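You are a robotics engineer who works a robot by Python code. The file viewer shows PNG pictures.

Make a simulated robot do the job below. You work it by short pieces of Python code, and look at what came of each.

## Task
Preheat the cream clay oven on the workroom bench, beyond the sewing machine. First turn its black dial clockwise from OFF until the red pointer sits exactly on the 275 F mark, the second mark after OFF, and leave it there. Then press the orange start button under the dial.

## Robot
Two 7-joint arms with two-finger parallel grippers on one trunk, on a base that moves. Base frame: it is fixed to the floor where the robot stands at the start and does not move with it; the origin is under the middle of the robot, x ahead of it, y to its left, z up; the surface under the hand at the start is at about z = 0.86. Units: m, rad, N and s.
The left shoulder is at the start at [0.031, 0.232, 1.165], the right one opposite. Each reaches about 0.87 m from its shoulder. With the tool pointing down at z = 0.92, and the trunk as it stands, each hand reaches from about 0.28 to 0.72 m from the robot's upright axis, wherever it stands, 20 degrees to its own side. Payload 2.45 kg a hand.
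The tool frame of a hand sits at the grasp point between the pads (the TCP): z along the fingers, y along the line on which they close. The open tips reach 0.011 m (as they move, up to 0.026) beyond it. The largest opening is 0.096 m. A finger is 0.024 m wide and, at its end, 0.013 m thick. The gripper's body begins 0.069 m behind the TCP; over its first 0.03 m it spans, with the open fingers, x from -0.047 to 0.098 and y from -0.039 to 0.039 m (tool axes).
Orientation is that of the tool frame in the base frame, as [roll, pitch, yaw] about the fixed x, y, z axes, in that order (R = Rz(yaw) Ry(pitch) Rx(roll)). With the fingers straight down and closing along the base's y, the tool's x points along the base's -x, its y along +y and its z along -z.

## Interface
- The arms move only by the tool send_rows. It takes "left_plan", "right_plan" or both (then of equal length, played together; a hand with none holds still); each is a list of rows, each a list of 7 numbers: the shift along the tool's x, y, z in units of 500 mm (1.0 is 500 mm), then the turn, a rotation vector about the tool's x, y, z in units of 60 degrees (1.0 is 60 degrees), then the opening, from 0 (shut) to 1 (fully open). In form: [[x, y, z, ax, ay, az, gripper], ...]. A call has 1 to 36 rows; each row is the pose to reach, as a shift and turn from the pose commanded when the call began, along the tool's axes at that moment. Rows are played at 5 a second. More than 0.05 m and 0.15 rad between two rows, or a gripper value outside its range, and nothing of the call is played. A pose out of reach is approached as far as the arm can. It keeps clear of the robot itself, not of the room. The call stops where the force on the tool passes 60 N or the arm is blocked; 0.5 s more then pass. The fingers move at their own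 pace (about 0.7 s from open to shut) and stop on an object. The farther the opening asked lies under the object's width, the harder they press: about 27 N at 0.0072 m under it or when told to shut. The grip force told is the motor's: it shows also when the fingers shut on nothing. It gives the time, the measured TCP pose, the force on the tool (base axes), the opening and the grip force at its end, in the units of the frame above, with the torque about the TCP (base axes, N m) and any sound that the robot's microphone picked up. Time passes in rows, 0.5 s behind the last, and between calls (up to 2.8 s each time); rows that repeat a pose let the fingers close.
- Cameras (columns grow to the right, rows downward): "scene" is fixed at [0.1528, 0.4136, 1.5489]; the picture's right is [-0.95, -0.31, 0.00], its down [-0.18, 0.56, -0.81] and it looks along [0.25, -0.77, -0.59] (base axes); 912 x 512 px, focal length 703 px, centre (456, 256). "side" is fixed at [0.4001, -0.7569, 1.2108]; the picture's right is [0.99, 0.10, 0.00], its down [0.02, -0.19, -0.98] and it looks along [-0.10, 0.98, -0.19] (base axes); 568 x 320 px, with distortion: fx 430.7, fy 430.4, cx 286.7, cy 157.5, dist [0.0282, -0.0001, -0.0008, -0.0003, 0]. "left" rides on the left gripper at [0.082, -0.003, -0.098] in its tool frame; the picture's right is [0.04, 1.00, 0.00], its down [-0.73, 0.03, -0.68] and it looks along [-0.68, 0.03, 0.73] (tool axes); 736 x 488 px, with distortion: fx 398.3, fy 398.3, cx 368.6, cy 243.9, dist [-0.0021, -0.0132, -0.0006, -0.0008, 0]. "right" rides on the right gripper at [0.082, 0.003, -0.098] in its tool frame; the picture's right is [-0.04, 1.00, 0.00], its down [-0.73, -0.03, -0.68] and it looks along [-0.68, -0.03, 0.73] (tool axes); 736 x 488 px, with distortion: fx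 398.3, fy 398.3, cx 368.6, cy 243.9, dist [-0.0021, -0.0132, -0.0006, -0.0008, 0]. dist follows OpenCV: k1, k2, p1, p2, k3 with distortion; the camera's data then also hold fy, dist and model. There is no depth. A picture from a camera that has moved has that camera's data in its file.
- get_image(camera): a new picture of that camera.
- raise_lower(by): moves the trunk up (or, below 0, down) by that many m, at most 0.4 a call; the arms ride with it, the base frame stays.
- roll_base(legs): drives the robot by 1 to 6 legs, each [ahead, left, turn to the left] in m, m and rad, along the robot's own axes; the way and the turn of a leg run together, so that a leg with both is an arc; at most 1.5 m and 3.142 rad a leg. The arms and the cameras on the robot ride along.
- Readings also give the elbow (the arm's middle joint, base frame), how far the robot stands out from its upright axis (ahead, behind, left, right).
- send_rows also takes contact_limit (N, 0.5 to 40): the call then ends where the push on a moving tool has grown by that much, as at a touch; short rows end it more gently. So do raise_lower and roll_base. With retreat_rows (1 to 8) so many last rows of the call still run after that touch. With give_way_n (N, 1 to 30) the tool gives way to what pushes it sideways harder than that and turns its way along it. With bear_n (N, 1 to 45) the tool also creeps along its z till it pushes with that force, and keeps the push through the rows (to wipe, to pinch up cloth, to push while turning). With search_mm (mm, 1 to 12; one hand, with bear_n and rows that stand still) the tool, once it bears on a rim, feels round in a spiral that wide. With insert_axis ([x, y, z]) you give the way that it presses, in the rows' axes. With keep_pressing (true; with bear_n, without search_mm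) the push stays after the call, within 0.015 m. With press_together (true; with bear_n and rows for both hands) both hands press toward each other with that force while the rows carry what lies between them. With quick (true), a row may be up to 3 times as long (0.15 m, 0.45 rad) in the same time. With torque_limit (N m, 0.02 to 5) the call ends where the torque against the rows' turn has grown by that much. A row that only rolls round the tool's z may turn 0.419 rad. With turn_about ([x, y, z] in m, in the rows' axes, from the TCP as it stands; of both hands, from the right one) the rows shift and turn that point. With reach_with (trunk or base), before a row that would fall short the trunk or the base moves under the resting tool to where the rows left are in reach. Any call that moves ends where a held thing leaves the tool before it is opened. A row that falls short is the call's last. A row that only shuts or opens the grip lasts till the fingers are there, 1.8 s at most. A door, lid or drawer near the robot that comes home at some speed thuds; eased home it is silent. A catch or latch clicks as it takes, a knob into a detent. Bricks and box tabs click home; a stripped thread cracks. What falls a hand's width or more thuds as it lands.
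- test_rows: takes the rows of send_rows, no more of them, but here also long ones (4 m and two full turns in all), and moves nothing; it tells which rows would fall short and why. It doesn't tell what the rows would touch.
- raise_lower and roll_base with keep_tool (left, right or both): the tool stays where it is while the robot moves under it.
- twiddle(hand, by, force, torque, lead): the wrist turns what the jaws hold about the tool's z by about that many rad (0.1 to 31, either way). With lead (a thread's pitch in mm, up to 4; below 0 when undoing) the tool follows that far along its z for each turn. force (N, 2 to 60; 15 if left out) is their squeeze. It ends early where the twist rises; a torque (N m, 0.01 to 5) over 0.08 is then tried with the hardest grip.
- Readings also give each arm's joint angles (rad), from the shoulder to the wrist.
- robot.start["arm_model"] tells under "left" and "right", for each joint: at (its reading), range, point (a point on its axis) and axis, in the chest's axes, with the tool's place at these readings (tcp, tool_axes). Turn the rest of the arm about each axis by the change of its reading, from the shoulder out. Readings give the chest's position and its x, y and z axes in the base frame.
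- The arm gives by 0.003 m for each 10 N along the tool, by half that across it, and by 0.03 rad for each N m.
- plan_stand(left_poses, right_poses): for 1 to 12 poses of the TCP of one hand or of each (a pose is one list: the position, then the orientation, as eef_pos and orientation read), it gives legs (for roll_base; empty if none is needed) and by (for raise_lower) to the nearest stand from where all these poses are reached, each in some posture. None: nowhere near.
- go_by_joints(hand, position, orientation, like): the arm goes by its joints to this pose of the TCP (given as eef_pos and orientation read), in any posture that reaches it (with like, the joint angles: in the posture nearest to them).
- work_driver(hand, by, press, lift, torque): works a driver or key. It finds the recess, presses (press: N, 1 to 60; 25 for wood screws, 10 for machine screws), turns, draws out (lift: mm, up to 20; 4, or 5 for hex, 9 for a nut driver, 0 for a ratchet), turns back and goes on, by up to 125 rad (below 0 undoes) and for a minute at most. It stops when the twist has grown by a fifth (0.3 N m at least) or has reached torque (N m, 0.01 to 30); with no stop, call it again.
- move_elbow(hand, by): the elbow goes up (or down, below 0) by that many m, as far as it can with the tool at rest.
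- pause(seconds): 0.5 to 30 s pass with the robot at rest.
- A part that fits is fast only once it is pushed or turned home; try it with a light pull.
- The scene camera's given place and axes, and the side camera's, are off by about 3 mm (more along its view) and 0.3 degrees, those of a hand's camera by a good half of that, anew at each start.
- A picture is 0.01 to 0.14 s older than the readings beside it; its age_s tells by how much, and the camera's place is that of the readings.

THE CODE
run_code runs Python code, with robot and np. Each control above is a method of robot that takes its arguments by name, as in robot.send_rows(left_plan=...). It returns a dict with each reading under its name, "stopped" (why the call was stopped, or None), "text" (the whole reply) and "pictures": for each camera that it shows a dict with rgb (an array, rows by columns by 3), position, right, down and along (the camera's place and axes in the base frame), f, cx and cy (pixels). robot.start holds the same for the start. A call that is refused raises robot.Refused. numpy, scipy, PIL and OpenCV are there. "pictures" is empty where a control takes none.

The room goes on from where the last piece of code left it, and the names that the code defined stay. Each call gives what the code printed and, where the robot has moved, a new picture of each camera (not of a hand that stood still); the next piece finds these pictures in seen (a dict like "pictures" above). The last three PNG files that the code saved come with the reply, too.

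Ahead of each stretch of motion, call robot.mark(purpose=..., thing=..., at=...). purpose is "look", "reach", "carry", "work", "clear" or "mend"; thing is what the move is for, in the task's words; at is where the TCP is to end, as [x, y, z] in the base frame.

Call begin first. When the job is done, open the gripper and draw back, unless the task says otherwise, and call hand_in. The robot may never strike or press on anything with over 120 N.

Request:
begin()

```text
The code runs in /workdir/runs/start0.
clock: 0.0
left_eef_pos: [0.4528, 0.0358, 1.192]
left_orientation: [-3.14, 0.0, -3.14]
left_ft_force: [-0.2, 0.5, 0.1]
left_wrist_torque: [0.0, -0.03, 0.02]
left_grip_width: 0.096
left_grasp_force: 0.1
left_joint angles: [1.969, 0.33, -1.335, 1.543, -1.236, 1.913, -1.829]
left_elbow: [0.3454, 0.3135, 1.285]
right_eef_pos: [0.3215, -0.209, 1.2245]
right_orientation: [3.141, 0.0, 3.141]
right_ft_force: [0.6, -0.6, -0.3]
right_wrist_torque: [0.01, 0.03, -0.03]
right_grip_width: 0.0957
right_grasp_force: 0.1
right_joint angles: [2.091, 0.878, -1.218, 2.058, -0.92, 2.009, -1.756]
right_elbow: [0.2391, -0.477, 1.2808]
trunk travel left (down, up): [-0.332, 0.234]
robot x, y, heading: [0.0014, 0.002, 0.001]
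stands out: [0.498, 0.276, 0.385, 0.553]
chest position: [0.0152, -0.0008, 1.1637]
chest axes: [[0.9985, 0.0001, -0.0555], [0.0, 1.0, 0.0013], [0.0555, -0.0013, 0.9985]]
at 0 s; pictures: scene, right, left, side
```

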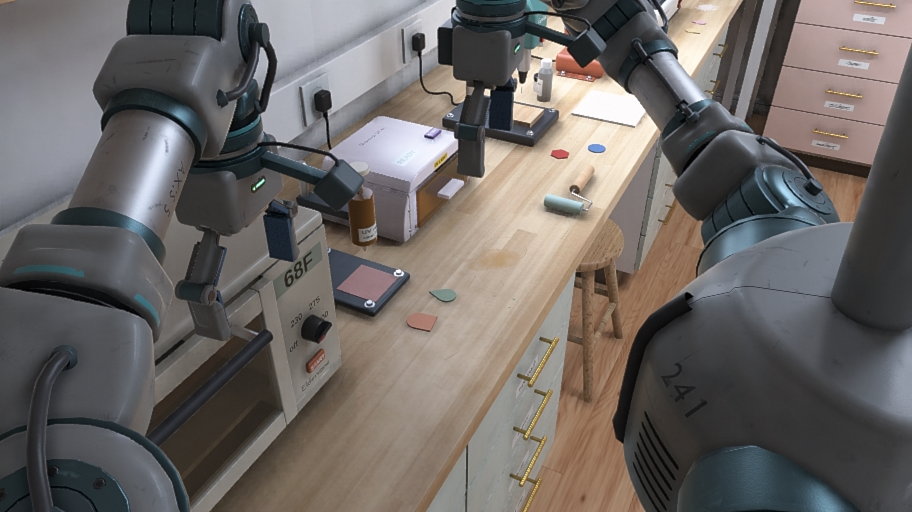

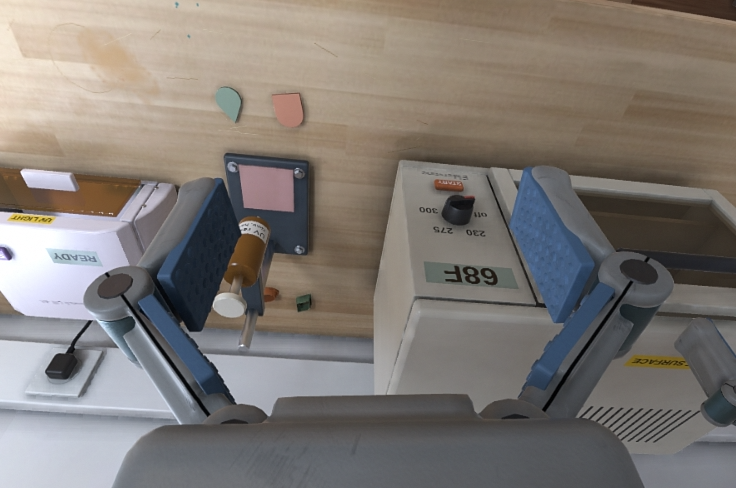

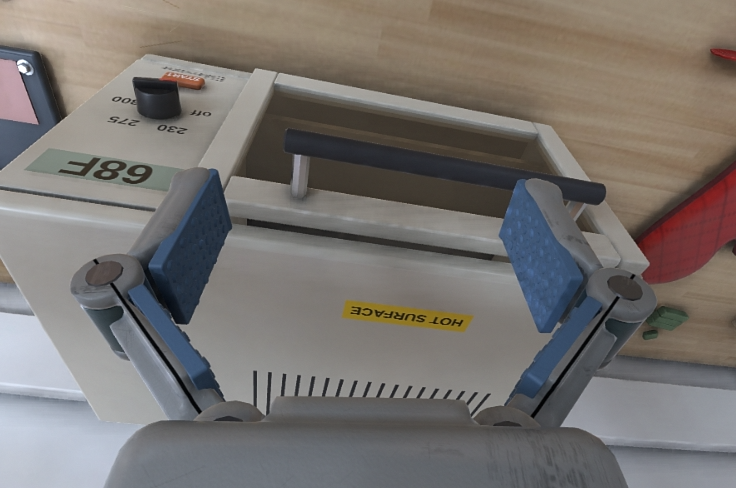

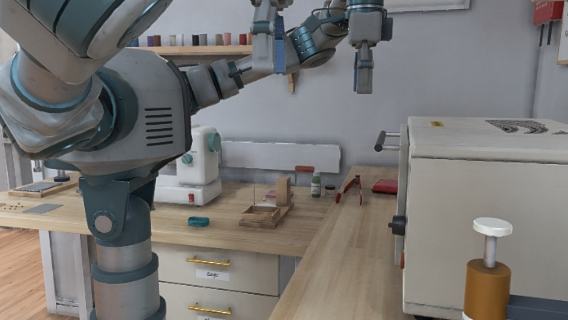

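```python
import numpy as np, cv2
from PIL import Image
S=robot.start
print(S.keys())
P=S['pictures']
for k,v in P.items():
    print(k,{a:(b if a!='rgb' else b.shape) for a,b in v.items()})
print(S['arm_model'])
def crop(p,box,sc,name):
    im=Image.fromarray(p['rgb']).crop(box)
    im=im.resize((im.width*sc,im.height*sc),Image.LANCZOS); im.save(name)
crop(P['scene'],(250,240,370,420),6,'a.png')
crop(P['right'],(390,150,540,310),6,'b.png')
crop(P['left'],(60,40,280,200),5,'c.png')
```

```text
dict_keys(['stopped', 'text', 'clock', 'left_eef_pos', 'left_orientation', 'left_ft_force', 'left_wrist_torque', 'left_grip_width', 'left_grasp_force', 'left_joint angles', 'left_elbow', 'right_eef_pos', 'right_orientation', 'right_ft_force', 'right_wrist_torque', 'right_grip_width', 'right_grasp_force', 'right_joint angles', 'right_elbow', 'trunk travel left (down, up)', 'robot x, y, heading', 'stands out', 'chest position', 'chest axes', 'pictures', 'arm_model'])
scene {'position': array([0.1528, 0.4136, 1.5489]), 'right': array([-0.9496, -0.3134,  0.    ]), 'down': array([-0.184 ,  0.5576, -0.8095]), 'along': array([ 0.2537, -0.7687, -0.5871]), 'f': 703.4, 'cx': 456.0, 'cy': 256.0, 'age_s': 0.033, 'rgb': (512, 912, 3)}
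right {'position': array([ 0.2402, -0.2071,  1.3227]), 'right': array([ 3.960e-02,  9.992e-01, -5.000e-04]), 'down': array([ 0.7344, -0.0288,  0.6782]), 'along': array([ 0.6777, -0.0272, -0.7349]), 'f': 398.3, 'cx': 368.6, 'cy': 243.9, 'fy': 398.3, 'dist': array([-0.0021, -0.0132, -0.0006, -0.0008,  0.    ]), 'model': 'radial', 'age_s': 0.035, 'rgb': (488, 736, 3)}
left {'position': array([0.3697, 0.0315, 1.29  ]), 'right': array([-4.230e-02,  9.991e-01, -2.000e-04]), 'down': array([0.7335, 0.0312, 0.6789]), 'along': array([ 0.6783,  0.0285, -0.7342]), 'f': 398.3, 'cx': 368.6, 'cy': 243.9, 'fy': 398.3, 'dist': array([-0.0021, -0.0132, -0.0006, -0.0008,  0.    ]), 'model': 'radial', 'age_s': 0.044, 'rgb': (488, 736, 3)}
side {'position': array([ 0.4001, -0.7569,  1.2108]), 'right': array([0.9948, 0.1018, 0.    ]), 'down': array([ 0.019 , -0.1851, -0.9825]), 'along': array([-0.1001,  0.9774, -0.1861]), 'f': 430.7, 'cx': 286.7, 'cy': 157.5, 'fy': 430.4, 'dist': array([ 0.0282, -0.0001, -0.0008, -0.0003,  0.    ]), 'model': 'radial', 'age_s': 0.039, 'rgb': (320, 568, 3)}
{'left': {'at': [1.9696, 0.32899, -1.3343, 1.5427, -1.23569, 1.91218, -1.82893], 'range': [[-1.15192, 2.96706], [-0.40143, 2.56563], [-2.56563, 2.56563], [0.03491, 2.51327], [-2.86234, 2.86234], [-2.00713, 2.00713], [-3.00197, 3.00197]], 'point': [[0.0154, 0.1629, 0.0009], [0.0154, 0.2339, 0.0008], [0.1051, 0.2672, 0.0389], [0.3202, 0.3169, 0.1383], [0.369, 0.2353, 0.1847], [0.4167, 0.0392, 0.2601], [0.42, 0.0391, 0.2052]], 'axis': [[-0.0001, -1.0, 0.0013], [-0.3919, 0.0012, 0.92], [-0.8707, -0.3235, -0.3704], [0.4506, -0.2229, -0.8645], [-0.2215, 0.9101, -0.3501], [0.9649, 0.2565, 0.0564], [-0.0588, 0.0018, 0.9983]], 'slides': [False, False, False, False, False, False, False], 'tcp': [0.4289, 0.0389, 0.0539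], 'tool_axes': [[-0.9983, -0.0013, -0.0588], [-0.0012, 1.0, -0.0019], [0.0588, -0.0018, -0.9983]]}, 'right': {'at': [2.09073, 0.87808, -1.21911, 2.05862, -0.91926, 2.00905, -1.75545], 'range': [[-1.15192, 2.96706], [-0.40143, 2.56563], [-2.56563, 2.56563], [0.03491, 2.51327], [-2.86234, 2.86234], [-2.00713, 2.00713], [-3.00197, 3.00197]], 'point': [[0.0154, -0.1599, 0.0013], [0.0154, -0.2309, 0.0014], [0.0723, -0.3101, 0.0344], [0.2189, -0.4766, 0.1314], [0.2546, -0.3984, 0.1932], [0.285, -0.2065, 0.2862], [0.2882, -0.2066, 0.2313]], 'axis': [[-0.0001, -1.0, 0.0013], [0.5002, -0.0011, -0.8659], [0.5529, -0.7692, 0.3204], [-0.6992, -0.2191, 0.6806], [0.1413, 0.8908, 0.4319], [-0.9813, 0.1837, -0.0579], [0.0586, -0.0017, -0.9983]], 'slides': [False, False, False, False, False, False, False], 'tcp': [0.2971, -0.2069, 0.08], 'tool_axes': [[-0.9983, 0.0001, -0.0586], [0.0002, 1.0, -0.0017], [0.0586, -0.0017, -0.9983]]}}
at 0 s; pictures: a.png, b.png, c.png
```

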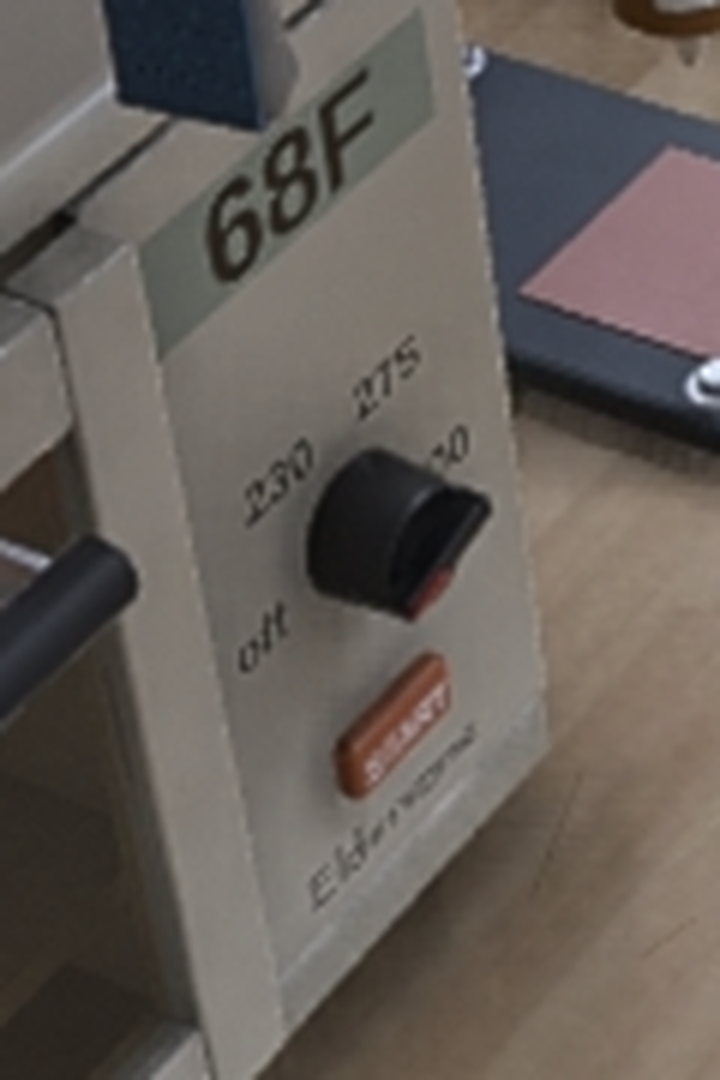

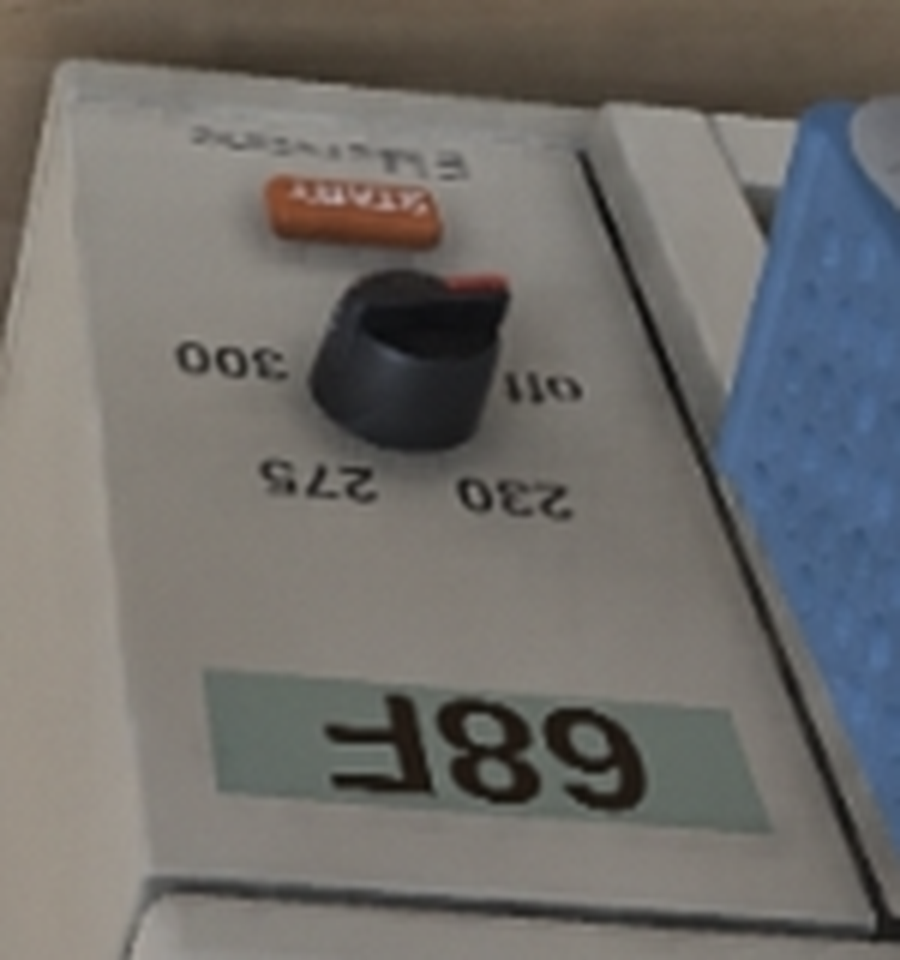

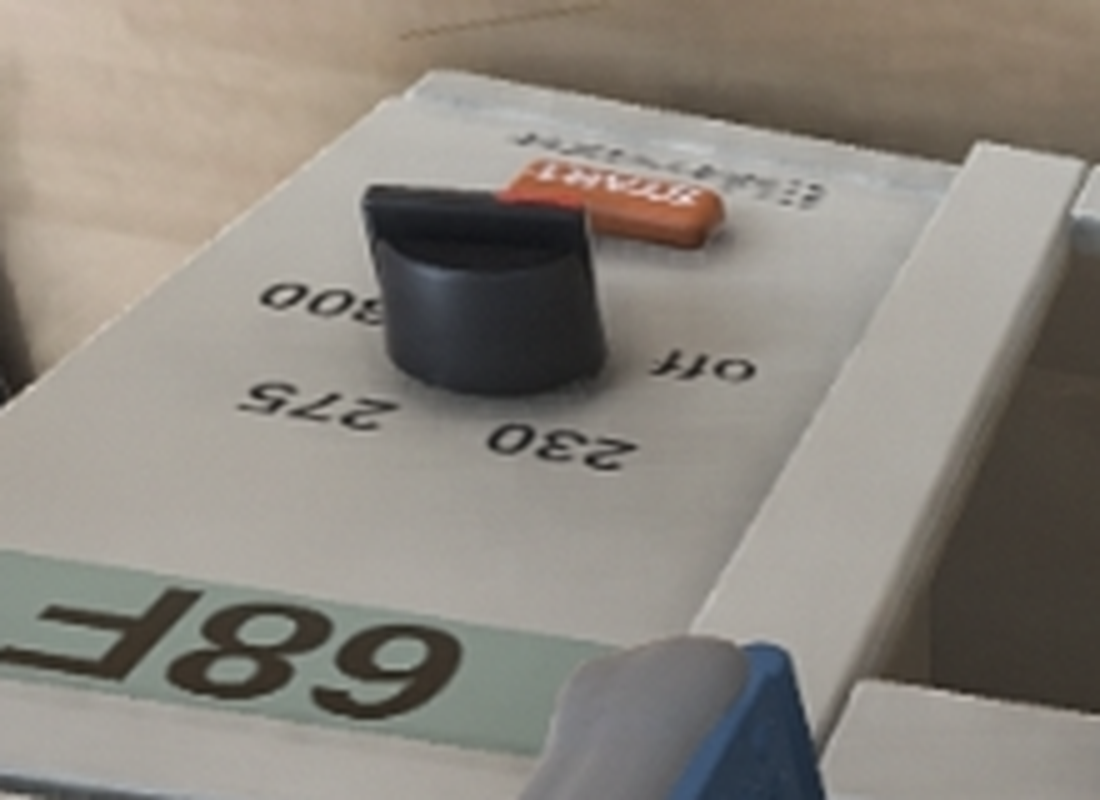

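```python
from scipy.spatial.transform import Rotation as Rot
def ray(p,uv):
    K=np.array([[p['f'],0,p['cx']],[0,p.get('fy',p['f']),p['cy']],[0,0,1.]])
    d=p.get('dist',np.zeros(5))
    n=cv2.undistortPoints(np.array([[uv]],float),K,np.array(d,float))[0,0]
    v=p['right']*n[0]+p['down']*n[1]+p['along']
    return np.array(p['position']),v/np.linalg.norm(v)
def proj(p,X):
    X=np.atleast_2d(X)-p['position']
    c=np.stack([X@p['right'],X@p['down'],X@p['along']],1)
    K=np.array([[p['f'],0,p['cx']],[0,p.get('fy',p['f']),p['cy']],[0,0,1.]])
    return cv2.projectPoints(c,np.zeros(3),np.zeros(3),K,np.array(p.get('dist',np.zeros(5)),float))[0][:,0]
def tri(obs):
    A=np.zeros((3,3));b=np.zeros(3)
    rs=[ray(p,uv) for p,uv in obs]
    for o,d in rs:
        M=np.eye(3)-np.outer(d,d);A+=M;b+=M@o
    X=np.linalg.solve(A,b)
    return X,[round(float(np.linalg.norm(np.cross(X-o,d)))*1000,1) for o,d in rs]
R_=lambda x,y:(P['right'],(390+x/6-.5,150+y/6-.5))
L_=lambda x,y:(P['left'],(60+x/5-.5,40+y/5-.5))
C_=lambda x,y:(P['scene'],(250+x/6-.5,240+y/6-.5))
F={'off':[R_(545,388),L_(703,367),C_(263,640)],
'230':[R_(515,498),L_(562,447),C_(279,483)],
'275':[R_(318,483),L_(320,407),C_(386,380)],
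'start':[R_(358,198),L_(612,182),C_(405,732)],
'ptr_out':[R_(508,280),L_(585,203),C_(415,615)],
'bar_far':[R_(362,290),L_(366,187),C_(490,503)],
'd_tl':[R_(772,835),C_(140,247)],'d_tr':[R_(217,790),C_(420,8)],'d_br':[R_(204,668),C_(435,120)],'d_bl':[R_(731,712),C_(163,360)],
'corner_br':[R_(62,62),L_(432,70),C_(548,745)]}
T={}
for k,o in F.items():
    T[k],e=tri(o);print(k,T[k].round(4),e, tri(o[:2])[0].round(4))
crop(P['side'],(350,100,470,320),5,'a.png')
```

```text
off [ 0.5167 -0.0969  0.9836] [2.3, 1.7, 3.5] [ 0.5142 -0.0972  0.9843]
230 [ 0.5154 -0.1083  1.0145] [2.0, 1.4, 3.1] [ 0.5134 -0.1085  1.0146]
275 [ 0.5105 -0.1424  1.0145] [1.8, 1.4, 3.0] [ 0.5086 -0.1425  1.0145]
start [ 0.506  -0.1246  0.9366] [2.1, 2.1, 3.9] [ 0.5034 -0.1249  0.9374]
ptr_out [ 0.4894 -0.1077  0.9878] [2.3, 1.3, 3.6] [ 0.4879 -0.1079  0.9866]
bar_far [ 0.4852 -0.1346  0.9956] [2.7, 1.6, 3.9] [ 0.483  -0.1349  0.9955]
d_tl [ 0.5198 -0.0837  1.0883] [2.4, 2.4] [ 0.5198 -0.0837  1.0883]
d_tr [ 0.508  -0.1674  1.087 ] [2.6, 2.6] [ 0.508  -0.1674  1.087 ]
d_br [ 0.5078 -0.1667  1.0613] [2.2, 2.2] [ 0.5078 -0.1667  1.0613]
d_bl [ 0.5193 -0.0833  1.0631] [2.3, 2.3] [ 0.5193 -0.0833  1.0631]
corner_br [ 0.5061 -0.1783  0.8825] [1.9, 1.7, 3.5] [ 0.5041 -0.1785  0.8826]
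at 0 s; pictures: a.png
```

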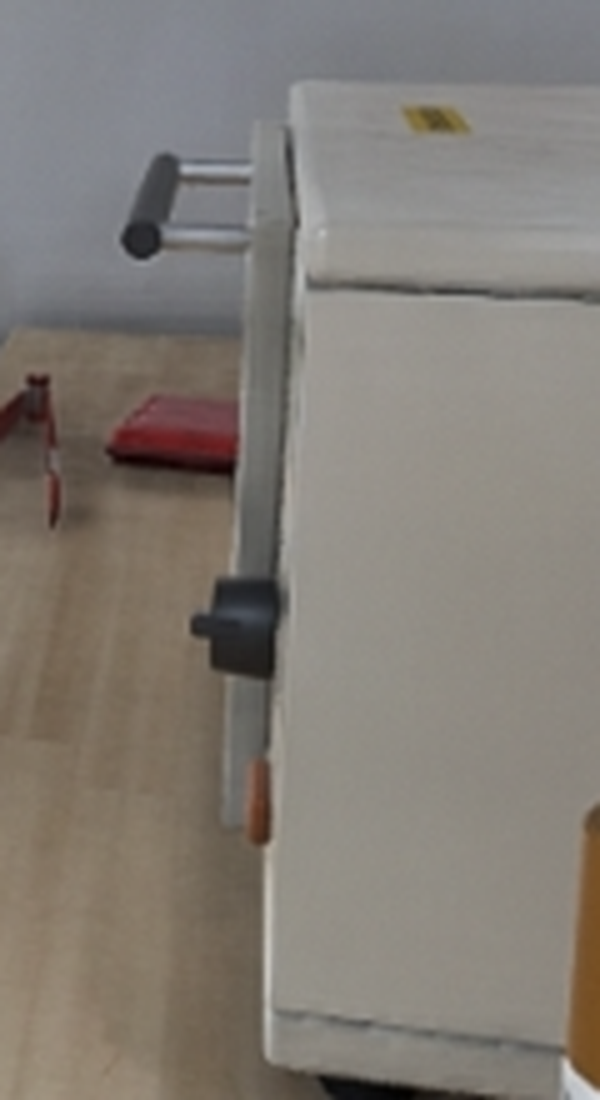

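```python
def plane_hit(p,uv,X0,n):
    o,d=ray(p,uv);return o+d*((X0-o)@n)/(d@n)
print('handle',tri([(P['left'],(287,141)),(P['scene'],(267,336)),(P['side'],(378,147))]))
print('leaf',tri([(P['right'],(229,103)),(P['scene'],(444,295))]),tri([(P['right'],(288,109)),(P['scene'],(421,321))]))
for uv in [(420,510),(500,385),(575,265),(640,160)]:
    print('edge',plane_hit(P['scene'],uv,np.array([0,0,.86]),np.array([0,0,1.])).round(3))
D_=lambda x,y:(P['side'],(350+x/5-.5,100+y/5-.5))
for nm,xy in dict(kt=(245,578),kb=(243,677),kfront=(212,625),barfront=(191,625),kbase=(277,630),bt=(260,760),bb=(258,845),bf=(248,802),bbase=(271,803)).items():
    print(nm,plane_hit(*D_(*xy),np.array([0.5,-.124,.86]),np.array([0.14,0.99,0])).round(4))
def FK(hand,q,chest=None,full=False):
    m=S['arm_model'][hand]
    R=np.eye(3);t=np.zeros(3);pts=[]
    for i in range(7):
        a=np.array(m['axis'][i]);a=a/np.linalg.norm(a);p=np.array(m['point'][i])
        pts.append(R@p+t)
        Ri=Rot.from_rotvec(a*(q[i]-m['at'][i])).as_matrix()
        t=R@(p-Ri@p)+t;R=R@Ri
    tcp=R@np.array(m['tcp'])+t;Rt=R@np.array(m['tool_axes']).T
    c=chest or S
    cp=np.array(c['chest position']);CA=np.array(c['chest axes']).T
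    if full: return cp+CA@tcp,CA@Rt,[cp+CA@p for p in pts]
    return cp+CA@tcp,CA@Rt
for h in('left','right'):
    print(FK(h,S[h+'_joint angles'],full=True))
```

```text
handle (array([ 0.48184999, -0.00813057,  1.08899166]), [2.3, 1.8, 0.9])
leaf (array([ 0.43272698, -0.38054787,  0.86297488]), [1.8, 1.8]) (array([ 0.44388166, -0.31196322,  0.86321243]), [2.8, 2.8])
edge [ 0.338 -0.018  0.86 ]
edge [ 0.303 -0.229  0.86 ]
edge [ 0.257 -0.526  0.86 ]
edge [ 0.197 -0.926  0.86 ]
kt [ 0.5036 -0.1245  1.0058]
kb [ 0.5044 -0.1246  0.9747]
kfront [ 0.4947 -0.1233  0.9903]
barfront [ 0.4887 -0.1224  0.9897]
kbase [ 0.5134 -0.1259  0.9903]
bt [ 0.5104 -0.1255  0.9487]
bb [ 0.5111 -0.1256  0.9213]
bf [ 0.5076 -0.1251  0.9349]
bbase [ 0.5142 -0.126   0.9353]
(array([0.44664814, 0.03871562, 1.19334116]), array([[-1.00006632e+00, -2.24850741e-03,  2.61744421e-03],
       [-2.26454860e-03,  1.00000051e+00,  7.73974606e-04],
       [-2.62150170e-03,  7.38216793e-04, -1.00007016e+00]]), [array([0.03062685, 0.16210037, 1.16395572]), array([0.0306213 , 0.2331005 , 1.16394817]), array([0.1222895 , 0.26645837, 1.19698953]), array([0.3425973 , 0.31628509, 1.28419881]), array([0.39400651, 0.23465891, 1.32764303]), array([0.44605286, 0.0384839 , 1.39990968]), array([0.44626308, 0.03852553, 1.3449086 ])])
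(array([ 0.31646454, -0.20772628,  1.22725823]), array([[-1.00004834e+00, -7.68814677e-05,  4.76193837e-03],
       [-1.02112971e-04,  1.00000217e+00,  5.35391899e-04],
       [-4.76180576e-03,  5.22481912e-04, -1.00005049e+00]]), [array([ 0.03064905, -0.16070015,  1.16393548]), array([ 0.0306546 , -0.23170028,  1.16394303]), array([ 0.08929839, -0.31093223,  1.19365132]), array([ 0.24102767, -0.47753708,  1.2822243 ]), array([ 0.28004905, -0.39947618,  1.34216903]), array([ 0.31548484, -0.20778802,  1.4338197 ]), array([ 0.31572413, -0.20776508,  1.37882464])])
at 0 s; pictures: none, as the robot has not moved
```

```python
from scipy.optimize import least_squares
ez=np.array([0,0,1.])
for nm,(p,a,b,z) in dict(handle=(P['left'],(288,129),(604,184),1.09),door=(P['left'],(255,69),(550,124),0.89),disp=(P['right'],(390+217/6,150+790/6),(390+772/6,150+835/6),1.088)).items():
    d=plane_hit(p,b,ez*z,ez)-plane_hit(p,a,ez*z,ez);print(nm,np.degrees(np.arctan2(d[0],d[1])))
yaw=np.radians(-8.0)
n=np.array([np.cos(yaw),np.sin(yaw),0]);rt=np.cross(n,ez)
D0=np.array([0.5125,-0.1255,0.990])
def Rtool(ang,n=n):
    # tool x at ang (deg) clockwise from up as seen from robot
    rt=np.cross(n,ez);rt/=np.linalg.norm(rt);up=np.cross(rt,n)
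    a=np.radians(ang);x=up*np.cos(a)+rt*np.sin(a)
    return np.stack([x,np.cross(n,x),n],1)
def IK(hand,p,R,q0,w=0.01,chest=None):
    rg=np.array(S['arm_model'][hand]['range'])
    def f(q):
        t,Rt=FK(hand,q,chest)
        return np.r_[(t-p)*10,Rot.from_matrix(Rt@R.T).as_rotvec()*2,w*(q-q0)]
    r=least_squares(f,np.clip(q0,rg[:,0]+.03,rg[:,1]-.03),bounds=(rg[:,0]+.02,rg[:,1]-.02))
    return r.x,np.linalg.norm(r.fun[:6])
for h in ('right','left'):
  for a0 in (-105,-70,75,-195,-15):
    p0=np.array(S[h+'_eef_pos']);R0=Rot.from_euler('xyz',S[h+'_orientation'])
    p1=D0-n*0.03;R1=Rot.from_matrix(Rtool(a0))
    rv=(R0.inv()*R1).as_rotvec()
    q=np.array(S[h+'_joint angles'])
    for s in np.linspace(0,1,12)[1:]:
        q,e=IK(h,p0+(p1-p0)*s,(R0*Rot.from_rotvec(rv*s)).as_matrix(),q)
    print(h,a0,round(np.degrees(np.linalg.norm(rv))),q.round(2),round(e,3),'elbow',FK(h,q,full=True)[2][3].round(3))
    q2=q.copy()
    for sg in (1,-1):
        q2[6]=q[6]+sg*np.radians(140)
        if np.allclose(FK(h,q2)[1],Rtool(a0+140),atol=.1):print('   end j7',q2[6].round(2))
```

```text
handle 8.379694608445526
door 8.123089491369479
disp 9.106321038314025
right -105 116 [ 1.97  0.09 -2.55  2.27 -2.84  1.99  0.83] 0.085 elbow [ 0.362 -0.247  1.258]
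   end j7 3.27
right -70 137 [ 1.97  0.09 -2.55  2.27 -2.84  1.99  1.44] 0.085 elbow [ 0.362 -0.247  1.258]
   end j7 3.88
right 75 124 [ 1.97  0.09 -2.55  2.27 -2.84  1.99 -2.31] 0.085 elbow [ 0.362 -0.247  1.258]
   end j7 0.13
right -195 90 [ 1.97  0.09 -2.55  2.27 -2.84  1.99 -0.74] 0.085 elbow [ 0.362 -0.247  1.258]
   end j7 1.7
right -15 175 [-0.22 -0.38 -0.1   2.25 -2.84  0.33 -0.94] 0.497 elbow [-0.024 -0.101  0.85 ]
left -105 116 [ 1.95 -0.37 -2.37  1.86 -2.75  1.75 -1.91] 0.0 elbow [0.333 0.09  1.245]
   end j7 -4.35
left -70 137 [ 1.97 -0.38 -2.38  1.86 -2.74  1.74 -2.5 ] 0.0 elbow [0.33  0.086 1.248]
   end j7 -4.94
left 75 124 [ 1.88 -0.3  -2.31  1.86 -2.84  1.79  1.13] 0.0 elbow [0.346 0.11  1.226]
   end j7 -1.31
left -195 90 [ 1.88 -0.3  -2.31  1.86 -2.84  1.79 -0.44] 0.0 elbow [0.346 0.11  1.226]
   end j7 -2.88
left -15 175 [ 2.16 -0.38 -2.53  2.02 -2.81  1.56 -2.98] 0.679 elbow [0.311 0.089 1.303]
at 0 s; pictures: none, as the robot has not moved
```

```python
yaw=np.radians(-8.3)
n=np.array([np.cos(yaw),np.sin(yaw),0]);rt=np.cross(n,ez)
rng=np.random.default_rng(0)
for h in ('right','left'):
    rg=np.array(S['arm_model'][h]['range']);sol=[]
    for i in range(60):
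        q,e=IK(h,D0-n*0.03,Rtool(-35,n),rng.uniform(rg[:,0],rg[:,1]),w=0.001)
        if e<0.005: sol.append(q)
    sol.sort(key=lambda q:(q[5]>0,q[0]))
    last=None
    for q in sol:
        if last is not None and np.abs(q-last).max()<0.12: continue
        last=q
        print(h,q.round(2),'elbow',FK(h,q,full=True)[2][3].round(3))
def rows_from(p0,R0,poses):
    out=[]
    for p,R,g in poses:
        out.append(list(R0.T@(p-p0)/0.5)+list(Rot.from_matrix(R0.T@R).as_rotvec()/np.radians(60))+[g])
    return [[float(x) for x in r] for r in out]
eul=lambda R:[float(x) for x in Rot.from_matrix(R).as_euler('xyz')]
for h in ('right','left'):
    print(robot.plan_stand(**{h+'_poses':[list(map(float,D0-n*d))+eul(Rtool(a,n)) for d,a in((0.08,-105),(0.03,-105),(0.03,35))]})['text'])
```

```text
right [-0.16 -0.38 -0.3   2.27 -0.71 -0.55  2.71] elbow [-0.007 -0.096  0.85 ]
right [-0.09 -0.18 -0.4   2.27 -0.84 -0.71  2.98] elbow [ 0.013 -0.157  0.828]
right [ 0.08  0.13 -0.59  2.27 -0.91 -1.   -2.98] elbow [ 0.066 -0.259  0.822]
right [ 0.23  0.31 -0.76  2.27 -0.89 -1.2  -2.81] elbow [ 0.112 -0.318  0.841]
right [ 0.78  0.61 -1.33  2.27 -0.72 -1.65 -2.38] elbow [ 0.235 -0.404  0.946]
right [ 0.93  0.63 -1.49  2.27 -0.65 -1.73 -2.28] elbow [ 0.26  -0.409  0.978]
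right [ 1.33  0.59 -1.9   2.27 -0.44 -1.92 -1.97] elbow [ 0.317 -0.398  1.067]
right [ 1.52  0.51 -2.1   2.27 -0.3  -1.99 -1.78] elbow [ 0.339 -0.377  1.116]
right [-0.16 -0.38 -0.3   2.27  2.43  0.55 -0.43] elbow [-0.007 -0.096  0.85 ]
right [-0.07 -0.15 -0.41  2.27  2.29  0.74 -0.12] elbow [ 0.017 -0.167  0.826]
right [ 0.24  0.32 -0.76  2.27  2.25  1.21  0.34] elbow [ 0.114 -0.32   0.842]
right [ 0.36  0.42 -0.89  2.27  2.28  1.33  0.45] elbow [ 0.146 -0.351  0.862]
right [ 0.55  0.54 -1.09  2.27  2.34  1.5   0.6 ] elbow [ 0.191 -0.384  0.9  ]
right [ 0.81  0.61 -1.36  2.27  2.43  1.66  0.78] elbow [ 0.239 -0.405  0.951]
right [ 1.02  0.63 -1.58  2.27  2.53  1.78  0.93] elbow [ 0.274 -0.41   0.997]
right [ 1.16  0.62 -1.73  2.27  2.6   1.85  1.03] elbow [ 0.295 -0.407  1.028]
left [ 0.05 -0.38 -0.76  1.86 -1.12 -0.71 -1.86] elbow [0.052 0.086 0.853]
left [ 0.26 -0.2  -0.92  1.86 -1.05 -0.96 -1.68] elbow [0.117 0.14  0.843]
left [ 0.4  -0.11 -1.04  1.86 -0.99 -1.11 -1.58] elbow [0.159 0.169 0.851]
left [ 0.64  0.   -1.24  1.86 -0.85 -1.34 -1.39] elbow [0.228 0.204 0.883]
left [ 0.79  0.04 -1.38  1.86 -0.76 -1.46 -1.27] elbow [0.266 0.217 0.913]
left [ 0.98  0.06 -1.55  1.86 -0.63 -1.6  -1.11] elbow [0.307 0.224 0.959]
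left [ 1.1   0.06 -1.65  1.86 -0.53 -1.67 -1.  ] elbow [0.329 0.223 0.991]
left [ 1.25  0.04 -1.78  1.86 -0.41 -1.74 -0.86] elbow [0.349 0.216 1.032]
left [ 1.61 -0.1  -2.09  1.86 -0.04 -1.83 -0.45] elbow [0.369 0.172 1.144]
left [ 1.82 -0.24 -2.26  1.86  0.21 -1.81 -0.18] elbow [0.356 0.128 1.208]
left [ 1.97 -0.38 -2.38  1.86  0.4  -1.74  0.03] elbow [0.33  0.086 1.249]
left [ 0.05 -0.38 -0.76  1.86  2.02  0.71  1.28] elbow [0.052 0.086 0.853]
left [ 0.19 -0.26 -0.86  1.86  2.06  0.88  1.4 ] elbow [0.094 0.123 0.844]
left [ 0.36 -0.14 -1.    1.86  2.14  1.07  1.53] elbow [0.147 0.161 0.848]
legs: []
by: 0.0
legs: []
by: 0.0
at 0 s; pictures: scene, side
```

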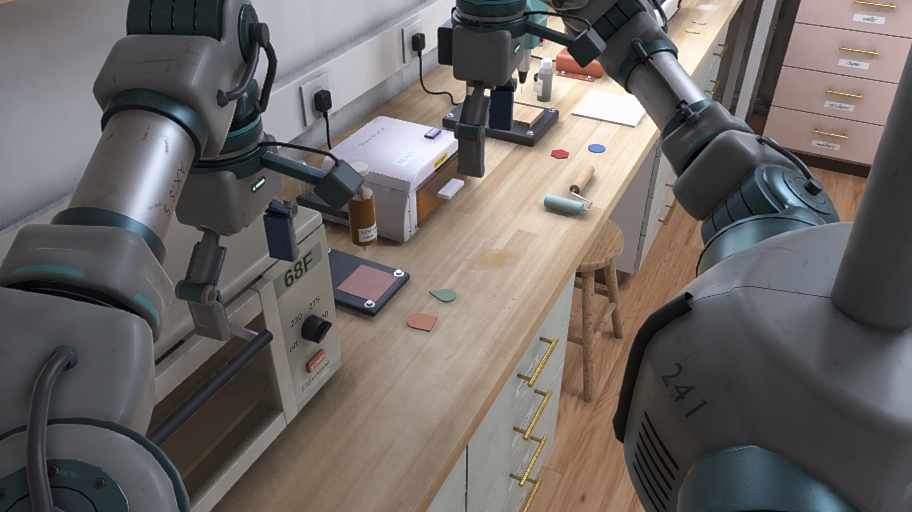

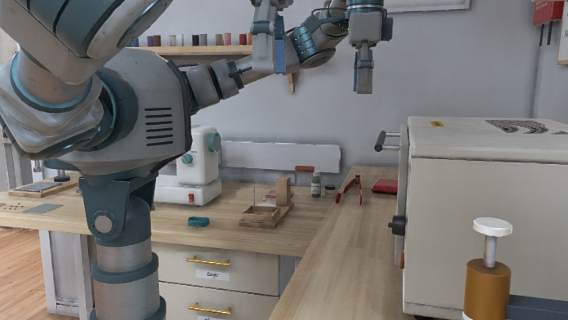

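```python
q0=np.array(S['right_joint angles'])
A0=-45
for d in (0.08,0.07):
  for seed in ([0.55,0.54,-1.09,2.27,-0.8,-1.5,-2.6],[0.8,0.61,-1.33,2.27,-0.72,-1.65,-2.5]):
    q1,e=IK('right',D0-n*d,Rtool(A0,n),np.array(seed))
    print(d,q1.round(2),e)
    if d==0.07:
      for s in np.linspace(0,1,11):
        t,R,pts=FK('right',q0+(q1-q0)*s,full=True)
        print('  ',round(s,1),'tcp',t.round(3),'z',R[:,2].round(2),'cam',(t+R@[.082,0,-.098]).round(3),'wr',pts[5].round(3),'el',pts[3].round(3))
```

```text
0.08 [ 0.51  0.53 -1.18  2.38 -0.91 -1.6  -2.75] 1.6446739046325485e-05
0.08 [ 0.74  0.59 -1.42  2.38 -0.82 -1.77 -2.6 ] 1.5379738910645218e-05
0.07 [ 0.52  0.54 -1.17  2.36 -0.88 -1.59 -2.74] 1.408231297444725e-05
   0.0 tcp [ 0.316 -0.208  1.227] z [ 0.  0. -1.] cam [ 0.234 -0.208  1.325] wr [ 0.315 -0.208  1.434] el [ 0.241 -0.478  1.282]
   0.1 tcp [ 0.326 -0.125  1.188] z [-0.09  0.32 -0.94] cam [ 0.254 -0.168  1.285] wr [ 0.345 -0.191  1.383] el [ 0.265 -0.469  1.251]
   0.2 tcp [ 0.327 -0.05   1.17 ] z [-0.18  0.61 -0.77] cam [ 0.265 -0.128  1.25 ] wr [ 0.364 -0.175  1.329] el [ 0.283 -0.461  1.214]
   0.3 tcp [0.329 0.012 1.17 ] z [-0.22  0.83 -0.51] cam [ 0.271 -0.09   1.222] wr [ 0.375 -0.16   1.275] el [ 0.296 -0.452  1.174]
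   0.4 tcp [0.341 0.053 1.182] z [-0.17  0.97 -0.19] cam [ 0.276 -0.056  1.202] wr [ 0.376 -0.147  1.222] el [ 0.301 -0.443  1.132]
   0.5 tcp [0.364 0.071 1.195] z [-0.02  0.99  0.12] cam [ 0.284 -0.028  1.188] wr [ 0.368 -0.134  1.17 ] el [ 0.299 -0.433  1.088]
   0.6 tcp [0.398 0.066 1.197] z [0.22 0.91 0.36] cam [ 0.297 -0.01   1.176] wr [ 0.353 -0.122  1.123] el [ 0.29  -0.424  1.044]
   0.7 tcp [0.435 0.038 1.178] z [0.5  0.72 0.47] cam [ 0.315 -0.002  1.16 ] wr [ 0.331 -0.111  1.081] el [ 0.273 -0.414  1.001]
   0.8 tcp [ 0.463 -0.005  1.134] z [0.77 0.47 0.44] cam [ 0.335 -0.006  1.136] wr [ 0.304 -0.102  1.044] el [ 0.249 -0.404  0.961]
   0.9 tcp [ 0.469 -0.059  1.068] z [0.95 0.16 0.26] cam [ 0.351 -0.021  1.098] wr [ 0.273 -0.093  1.014] el [ 0.218 -0.394  0.925]
   1.0 tcp [ 0.443 -0.115  0.99 ] z [ 0.99 -0.14  0.  ] cam [ 0.355 -0.044  1.048] wr [ 0.239 -0.086  0.99 ] el [ 0.181 -0.383  0.893]
0.07 [ 0.76  0.6  -1.4   2.36 -0.8  -1.75 -2.59] 1.2454133919914752e-05
   0.0 tcp [ 0.316 -0.208  1.227] z [ 0.  0. -1.] cam [ 0.234 -0.208  1.325] wr [ 0.315 -0.208  1.434] el [ 0.241 -0.478  1.282]
   0.1 tcp [ 0.326 -0.124  1.19 ] z [-0.09  0.33 -0.94] cam [ 0.253 -0.166  1.286] wr [ 0.344 -0.192  1.384] el [ 0.262 -0.471  1.255]
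   0.2 tcp [ 0.328 -0.049  1.173] z [-0.17  0.62 -0.77] cam [ 0.264 -0.124  1.254] wr [ 0.363 -0.176  1.332] el [ 0.278 -0.463  1.224]
   0.3 tcp [0.334 0.012 1.174] z [-0.19  0.84 -0.51] cam [ 0.272 -0.085  1.229] wr [ 0.374 -0.162  1.279] el [ 0.291 -0.456  1.191]
   0.4 tcp [0.349 0.053 1.185] z [-0.13  0.97 -0.2 ] cam [ 0.28  -0.052  1.211] wr [ 0.375 -0.148  1.226] el [ 0.298 -0.448  1.155]
   0.5 tcp [0.375 0.071 1.195] z [0.03 1.   0.09] cam [ 0.291 -0.025  1.197] wr [ 0.369 -0.135  1.175] el [ 0.301 -0.441  1.117]
   0.6 tcp [0.41  0.065 1.192] z [0.27 0.91 0.31] cam [ 0.306 -0.008  1.183] wr [ 0.354 -0.123  1.128] el [ 0.297 -0.433  1.079]
   0.7 tcp [0.446 0.038 1.17 ] z [0.55 0.73 0.41] cam [ 0.324 -0.002  1.164] wr [ 0.333 -0.112  1.085] el [ 0.289 -0.425  1.042]
   0.8 tcp [ 0.47  -0.005  1.125] z [0.8  0.47 0.38] cam [ 0.343 -0.006  1.136] wr [ 0.306 -0.102  1.047] el [ 0.274 -0.416  1.005]
   0.9 tcp [ 0.472 -0.058  1.062] z [0.96 0.17 0.23] cam [ 0.355 -0.021  1.097] wr [ 0.274 -0.093  1.015] el [ 0.254 -0.408  0.97 ]
   1.0 tcp [ 0.443 -0.115  0.99 ] z [ 0.99 -0.14  0.  ] cam [ 0.355 -0.044  1.048] wr [ 0.239 -0.086  0.99 ] el [ 0.229 -0.399  0.938]
at 0 s; pictures: none, as the robot has not moved
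```

```python
rgR=np.array(S['arm_model']['right']['range'])
pPre=D0-n*0.075
q1,e=IK('right',pPre,Rtool(A0,n),np.array([0.7,0.6,-1.33,2.36,-0.8,-1.7,-2.6]))
N=16;ss=np.linspace(0,1,N+1)
pS=np.array(S['right_eef_pos']);RS=Rot.from_euler('xyz',S['right_orientation']).as_matrix()
def qpath(c,s):
    c=c.reshape(3,7);return q0+(q1-q0)*s+sum(c[k]*np.sin((k+1)*np.pi*s) for k in range(3))
def cost(c):
    Q=[qpath(c,s) for s in ss];Fk=[FK('right',q) for q in Q];r=[]
    for i in range(1,N+1):
        r+=list((Q[i]-Q[i-1])*np.array([1,1,1,1,.7,.7,.5]))
        r+=list((Fk[i][0]-Fk[i-1][0])*14)
        r+=list(Rot.from_matrix(Fk[i][1]@Fk[i-1][1].T).as_rotvec()*1.0)
        r+=list(np.maximum(0,Q[i]-rgR[:,1]+.1)*5)+list(np.maximum(0,rgR[:,0]+.1-Q[i])*5)
    return np.array(r)
c=least_squares(cost,np.zeros(21),max_nfev=25).x
for s in np.linspace(0,1,11):
    q=qpath(c,s);t,R,pts=FK('right',q,full=True)
    print(round(s,1),q.round(2),'tcp',t.round(3),'z',R[:,2].round(2),'cam',(t+R@[.082,0,-.098]).round(2),'wr',pts[5].round(2),'el',pts[3].round(2))
poses=[]
for s in np.linspace(0,1,31)[1:]:
    t,R=FK('right',qpath(c,s));poses.append((t+(pS-FK('right',q0)[0])*(1-s),Rot.from_matrix(R).as_matrix(),1-0.3*s))
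r=robot.test_rows(right_plan=rows_from(pS,RS,poses));print({k:v for k,v in r.items() if k!='pictures'})
rv=Rot.from_matrix(RS.T@Rtool(A0,n)).as_rotvec()
poses2=[(pS+(pPre-pS)*s,RS@Rot.from_rotvec(rv*s).as_matrix(),1) for s in np.linspace(0,1,25)[1:]]
print(robot.test_rows(right_plan=rows_from(pS,RS,poses2))['text'])
```

```text
0.0 [ 2.09  0.88 -1.22  2.06 -0.92  2.01 -1.76] tcp [ 0.316 -0.208  1.227] z [ 0.  0. -1.] cam [ 0.23 -0.21  1.32] wr [ 0.32 -0.21  1.43] el [ 0.24 -0.48  1.28]
0.1 [ 2.    1.01 -1.22  2.12 -0.97  1.76 -1.78] tcp [ 0.334 -0.195  1.198] z [ 0.04  0.25 -0.97] cam [ 0.25 -0.21  1.29] wr [ 0.33 -0.25  1.4 ] el [ 0.22 -0.51  1.25]
0.2 [ 1.88  1.14 -1.22  2.18 -1.01  1.47 -1.81] tcp [ 0.353 -0.183  1.173] z [ 0.1   0.48 -0.87] cam [ 0.26 -0.22  1.26] wr [ 0.33 -0.28  1.35] el [ 0.19 -0.53  1.22]
0.3 [ 1.73  1.28 -1.23  2.25 -1.04  1.14 -1.86] tcp [ 0.372 -0.173  1.15 ] z [ 0.18  0.68 -0.71] cam [ 0.27 -0.22  1.22] wr [ 0.33 -0.31  1.3 ] el [ 0.15 -0.55  1.19]
0.4 [ 1.55  1.39 -1.26  2.32 -1.05  0.76 -1.93] tcp [ 0.39  -0.162  1.125] z [ 0.29  0.82 -0.5 ] cam [ 0.28 -0.21  1.18] wr [ 0.33 -0.33  1.23] el [ 0.12 -0.56  1.17]
0.5 [ 1.35  1.43 -1.32  2.37 -1.06  0.33 -2.03] tcp [ 0.407 -0.15   1.099] z [ 0.43  0.87 -0.26] cam [ 0.29 -0.2   1.13] wr [ 0.32 -0.33  1.15] el [ 0.11 -0.57  1.15]
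0.6 [ 1.15  1.38 -1.39  2.41 -1.06 -0.13 -2.15] tcp [ 0.422 -0.139  1.073] z [ 0.58  0.81 -0.03] cam [ 0.3  -0.17  1.09] wr [ 0.3  -0.31  1.08] el [ 0.12 -0.56  1.13]
0.7 [ 0.98  1.24 -1.44  2.42 -1.04 -0.57 -2.28] tcp [ 0.433 -0.131  1.048] z [0.74 0.65 0.14] cam [ 0.31 -0.14  1.06] wr [ 0.28 -0.27  1.02] el [ 0.14 -0.55  1.08]
0.8 [ 0.85  1.04 -1.46  2.42 -0.99 -0.99 -2.41] tcp [ 0.441 -0.125  1.027] z [0.89 0.41 0.22] cam [ 0.32 -0.1   1.04] wr [ 0.26 -0.21  0.98] el [ 0.17 -0.51  1.03]
0.9 [ 0.76  0.82 -1.42  2.4  -0.92 -1.37 -2.52] tcp [ 0.446 -0.121  1.01 ] z [0.98 0.12 0.17] cam [ 0.33 -0.07  1.04] wr [ 0.24 -0.15  0.97] el [ 0.2  -0.46  0.97]
1.0 [ 0.69  0.58 -1.35  2.37 -0.83 -1.73 -2.63] tcp [ 0.438 -0.115  0.99 ] z [ 0.99 -0.14  0.  ] cam [ 0.35 -0.04  1.05] wr [ 0.23 -0.08  0.99] el [ 0.22 -0.4   0.93]
{'stopped': None, 'text': 'every row is in reach', 'every row is in reach': ''}
right hand would fall short: row 10, 11, 12, 13, 14, 15, 16, 17, 18, 19, 20, 21, 22, 23, 24 (row 10: joint 4 at its end (1 is at the shoulder); short by 0.007 m and 0.07 rad; another posture of the arm reaches the last pose; with reach_with the robot looks for a place from which the rows are in reach)
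at 0 s; pictures: scene, side
```

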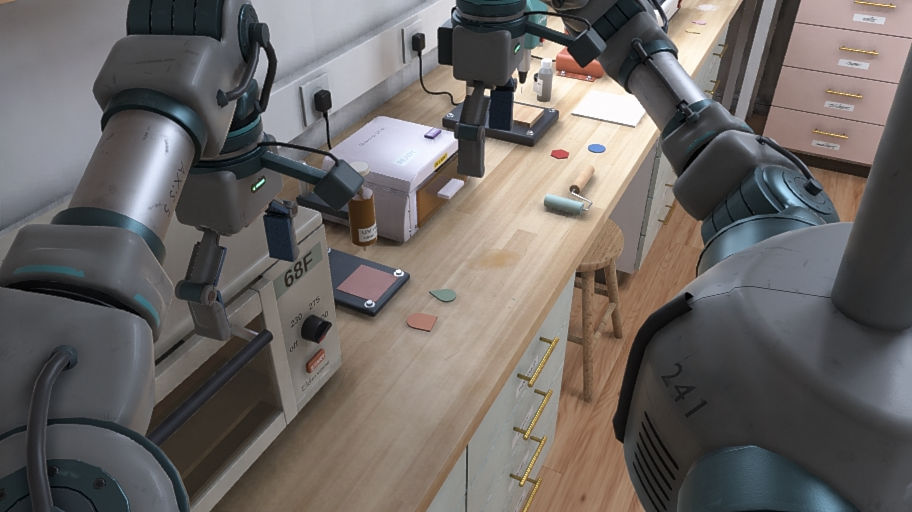

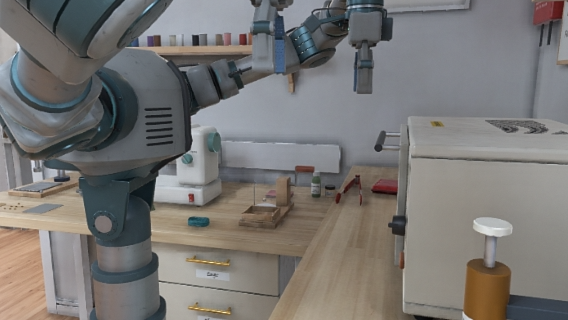

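```python
def appr(K):
    out=[]
    for u in np.linspace(0,1,K+1)[1:]:
        s=0.6*u+0.4*(3*u*u-2*u**3)
        t,R=FK('right',qpath(c,s));out.append((t+(pS-FK('right',q0)[0])*(1-s),Rot.from_matrix(R).as_matrix(),1-0.45*s))
    return out
B0=D0-ez*0.055
tl=np.radians(12);nb=n*np.cos(tl)-ez*np.sin(tl)
seq=appr(26)+[(D0-n*0.029,Rtool(A0,n),.55),(D0-n*0.029,Rtool(A0+70,n),.2),(D0-n*0.029,Rtool(A0+145,n),.2),(D0-n*0.065,Rtool(A0+140,n),.5),(B0-nb*0.06,Rtool(A0+135,nb),0),(B0-nb*0.026,Rtool(A0+135,nb),0)]
print(robot.test_rows(right_plan=rows_from(pS,RS,seq))['text'])
def bench_d(p):
    e0=np.array([0.303,-0.229]);nn=np.array([0.988,-0.153]);a=(p[:2]-e0)@nn
    return np.hypot(min(a,0),max(p[2]-.863,0))
for j1 in (0.2,0.4,0.6,0.8,1.0,1.2):
    q,e=IK('right',D0-n*0.029,Rtool(A0,n),np.array([j1,0.55,-0.55-j1,2.27,-0.8,-1.5,-2.6]))
    t,R,pts=FK('right',q,full=True);print(q.round(2),[round(bench_d(p),3) for p in pts[2:]])
a=[(pS,RS,1)]+appr(28)
print(max(np.linalg.norm(Rot.from_matrix(a[i][1].T@a[i+1][1]).as_rotvec()) for i in range(28)))
```

```text
right hand would fall short: row 28 (row 28: joint 3, 7 at its end (1 is at the shoulder); short by 0.002 m and 3.718 rad; another posture of the arm reaches the last pose; with reach_with the robot looks for a place from which the rows are in reach)
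[ 0.4   0.45 -0.93  2.27 -0.85 -1.37 -2.83] [np.float64(0.314), np.float64(0.125), np.float64(0.091), np.float64(0.135), np.float64(0.127)]
[ 0.5   0.51 -1.03  2.27 -0.82 -1.45 -2.76] [np.float64(0.313), np.float64(0.103), np.float64(0.081), np.float64(0.135), np.float64(0.127)]
[ 0.61  0.56 -1.15  2.27 -0.78 -1.54 -2.67] [np.float64(0.312), np.float64(0.088), np.float64(0.078), np.float64(0.135), np.float64(0.127)]
[ 0.74  0.6  -1.29  2.27 -0.73 -1.62 -2.58] [np.float64(0.313), np.float64(0.089), np.float64(0.084), np.float64(0.135), np.float64(0.127)]
[ 0.88  0.62 -1.43  2.27 -0.68 -1.7  -2.49] [np.float64(0.315), np.float64(0.106), np.float64(0.099), np.float64(0.135), np.float64(0.127)]
[ 1.01  0.63 -1.57  2.27 -0.62 -1.77 -2.4 ] [np.float64(0.318), np.float64(0.132), np.float64(0.119), np.float64(0.135), np.float64(0.127)]
0.12900891993754077
at 0 s; pictures: scene, side
```

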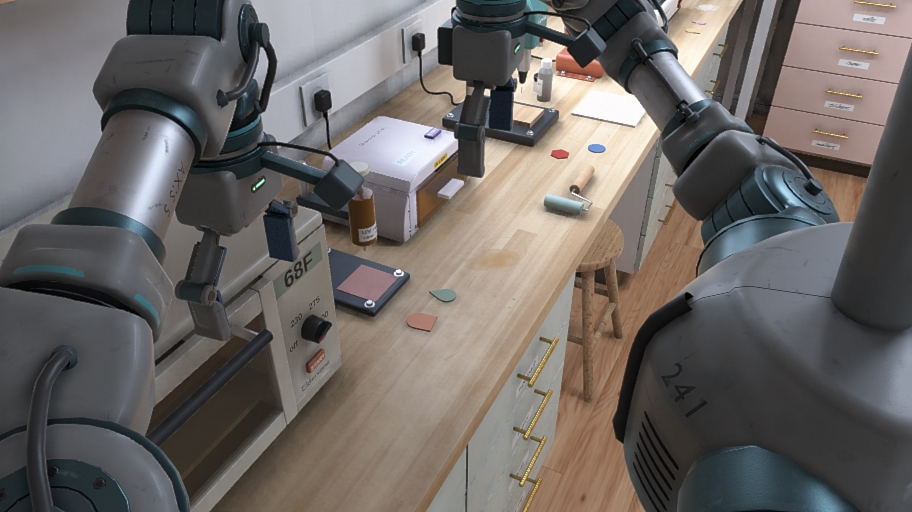

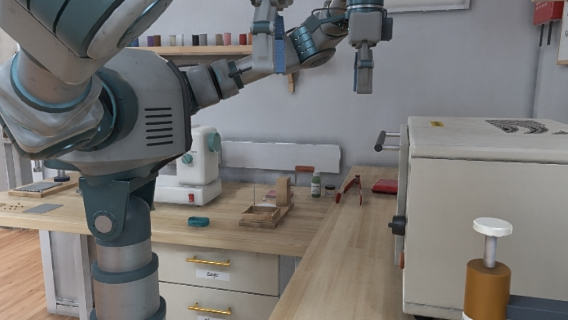

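```python
def rows_from(p0,R0,poses):
    out=[];last=np.zeros(3)
    for p,R,g in poses:
        v=Rot.from_matrix(R0.T@R).as_rotvec();a=np.linalg.norm(v)
        if a>1e-6:
            v2=v*(a-2*np.pi)/a
            if np.linalg.norm(v2-last)<np.linalg.norm(v-last):v=v2
        last=v
        out.append(list(R0.T@(p-p0)/0.5)+list(v/np.radians(60))+[g])
    return [[float(x) for x in r] for r in out]
print(robot.test_rows(right_plan=rows_from(pS,RS,seq))['text'])
print(robot.test_rows(right_plan=rows_from(pS,RS,appr(26)))['text'])
rr=np.array(rows_from(pS,RS,appr(28)));print(np.linalg.norm(np.diff(rr[:,3:6],axis=0),axis=1).max()*np.radians(60))
```

```text
every row is in reach
every row is in reach
0.13159665338057822
at 0 s; pictures: scene, side
```

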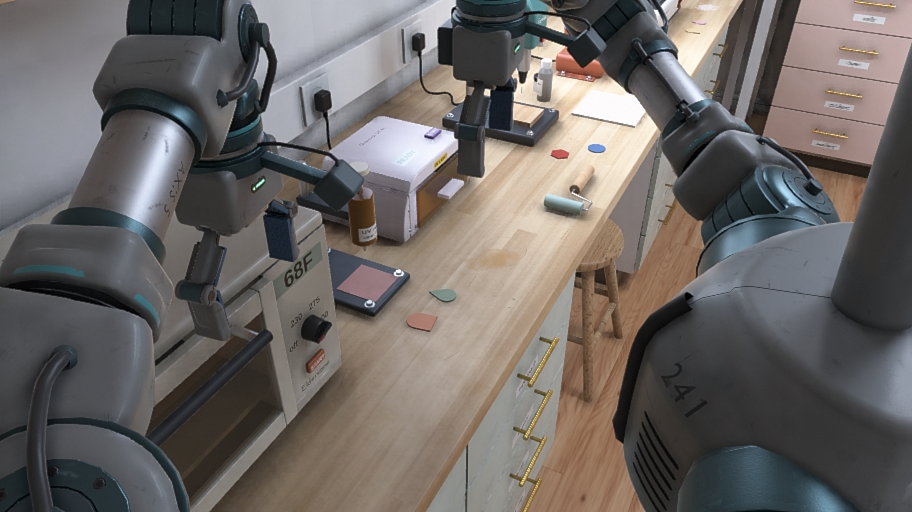

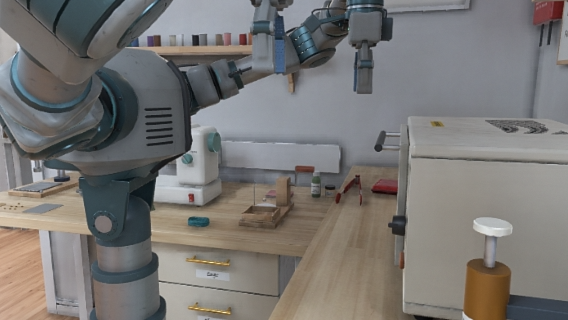

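```python
robot.mark(purpose="reach",thing="black dial of the clay oven",at=[float(x) for x in D0-n*0.029])
ps=appr(26)
r=robot.send_rows(right_plan=rows_from(pS,RS,ps));print(r['text'])
cmd=(ps[-1][0],ps[-1][1])
print(cmd[0],eul(cmd[1]))
```

```text
clock: 6.4
left_eef_pos: [0.4514, 0.0366, 1.192]
left_orientation: [3.141, -0.002, -3.14]
left_ft_force: [-0.1, 0.8, 0.8]
left_wrist_torque: [-0.01, -0.01, 0.01]
left_grip_width: 0.096
left_grasp_force: 0.0
left_joint angles: [1.97, 0.326, -1.335, 1.539, -1.236, 1.915, -1.829]
left_elbow: [0.3454, 0.3135, 1.285]
right_eef_pos: [0.438, -0.1159, 0.9924]
right_orientation: [1.575, -0.786, 1.422]
right_ft_force: [-0.7, -0.9, 0.0]
right_wrist_torque: [-0.01, -0.02, 0.0]
right_grip_width: 0.0518
right_grasp_force: 0.1
right_joint angles: [0.728, 0.583, -1.388, 2.391, -0.826, -1.765, -2.63]
right_elbow: [0.2271, -0.3974, 0.9331]
right joints allow a turn about the tool's z of: [5.76, -0.698]
trunk travel left (down, up): [-0.332, 0.234]
robot x, y, heading: [0.0014, 0.002, 0.001]
stands out: [0.498, 0.276, 0.385, 0.464]
chest position: [0.0153, -0.0004, 1.1635]
chest axes: [[0.9984, 0.0001, -0.0557], [0.0, 1.0, 0.0006], [0.0557, -0.0006, 0.9984]]
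[ 0.43828579 -0.11467344  0.98999995] [1.570796940786221, -0.7853989697231335, 1.4259350206517394]
at 6 s; pictures: scene, right, side
```

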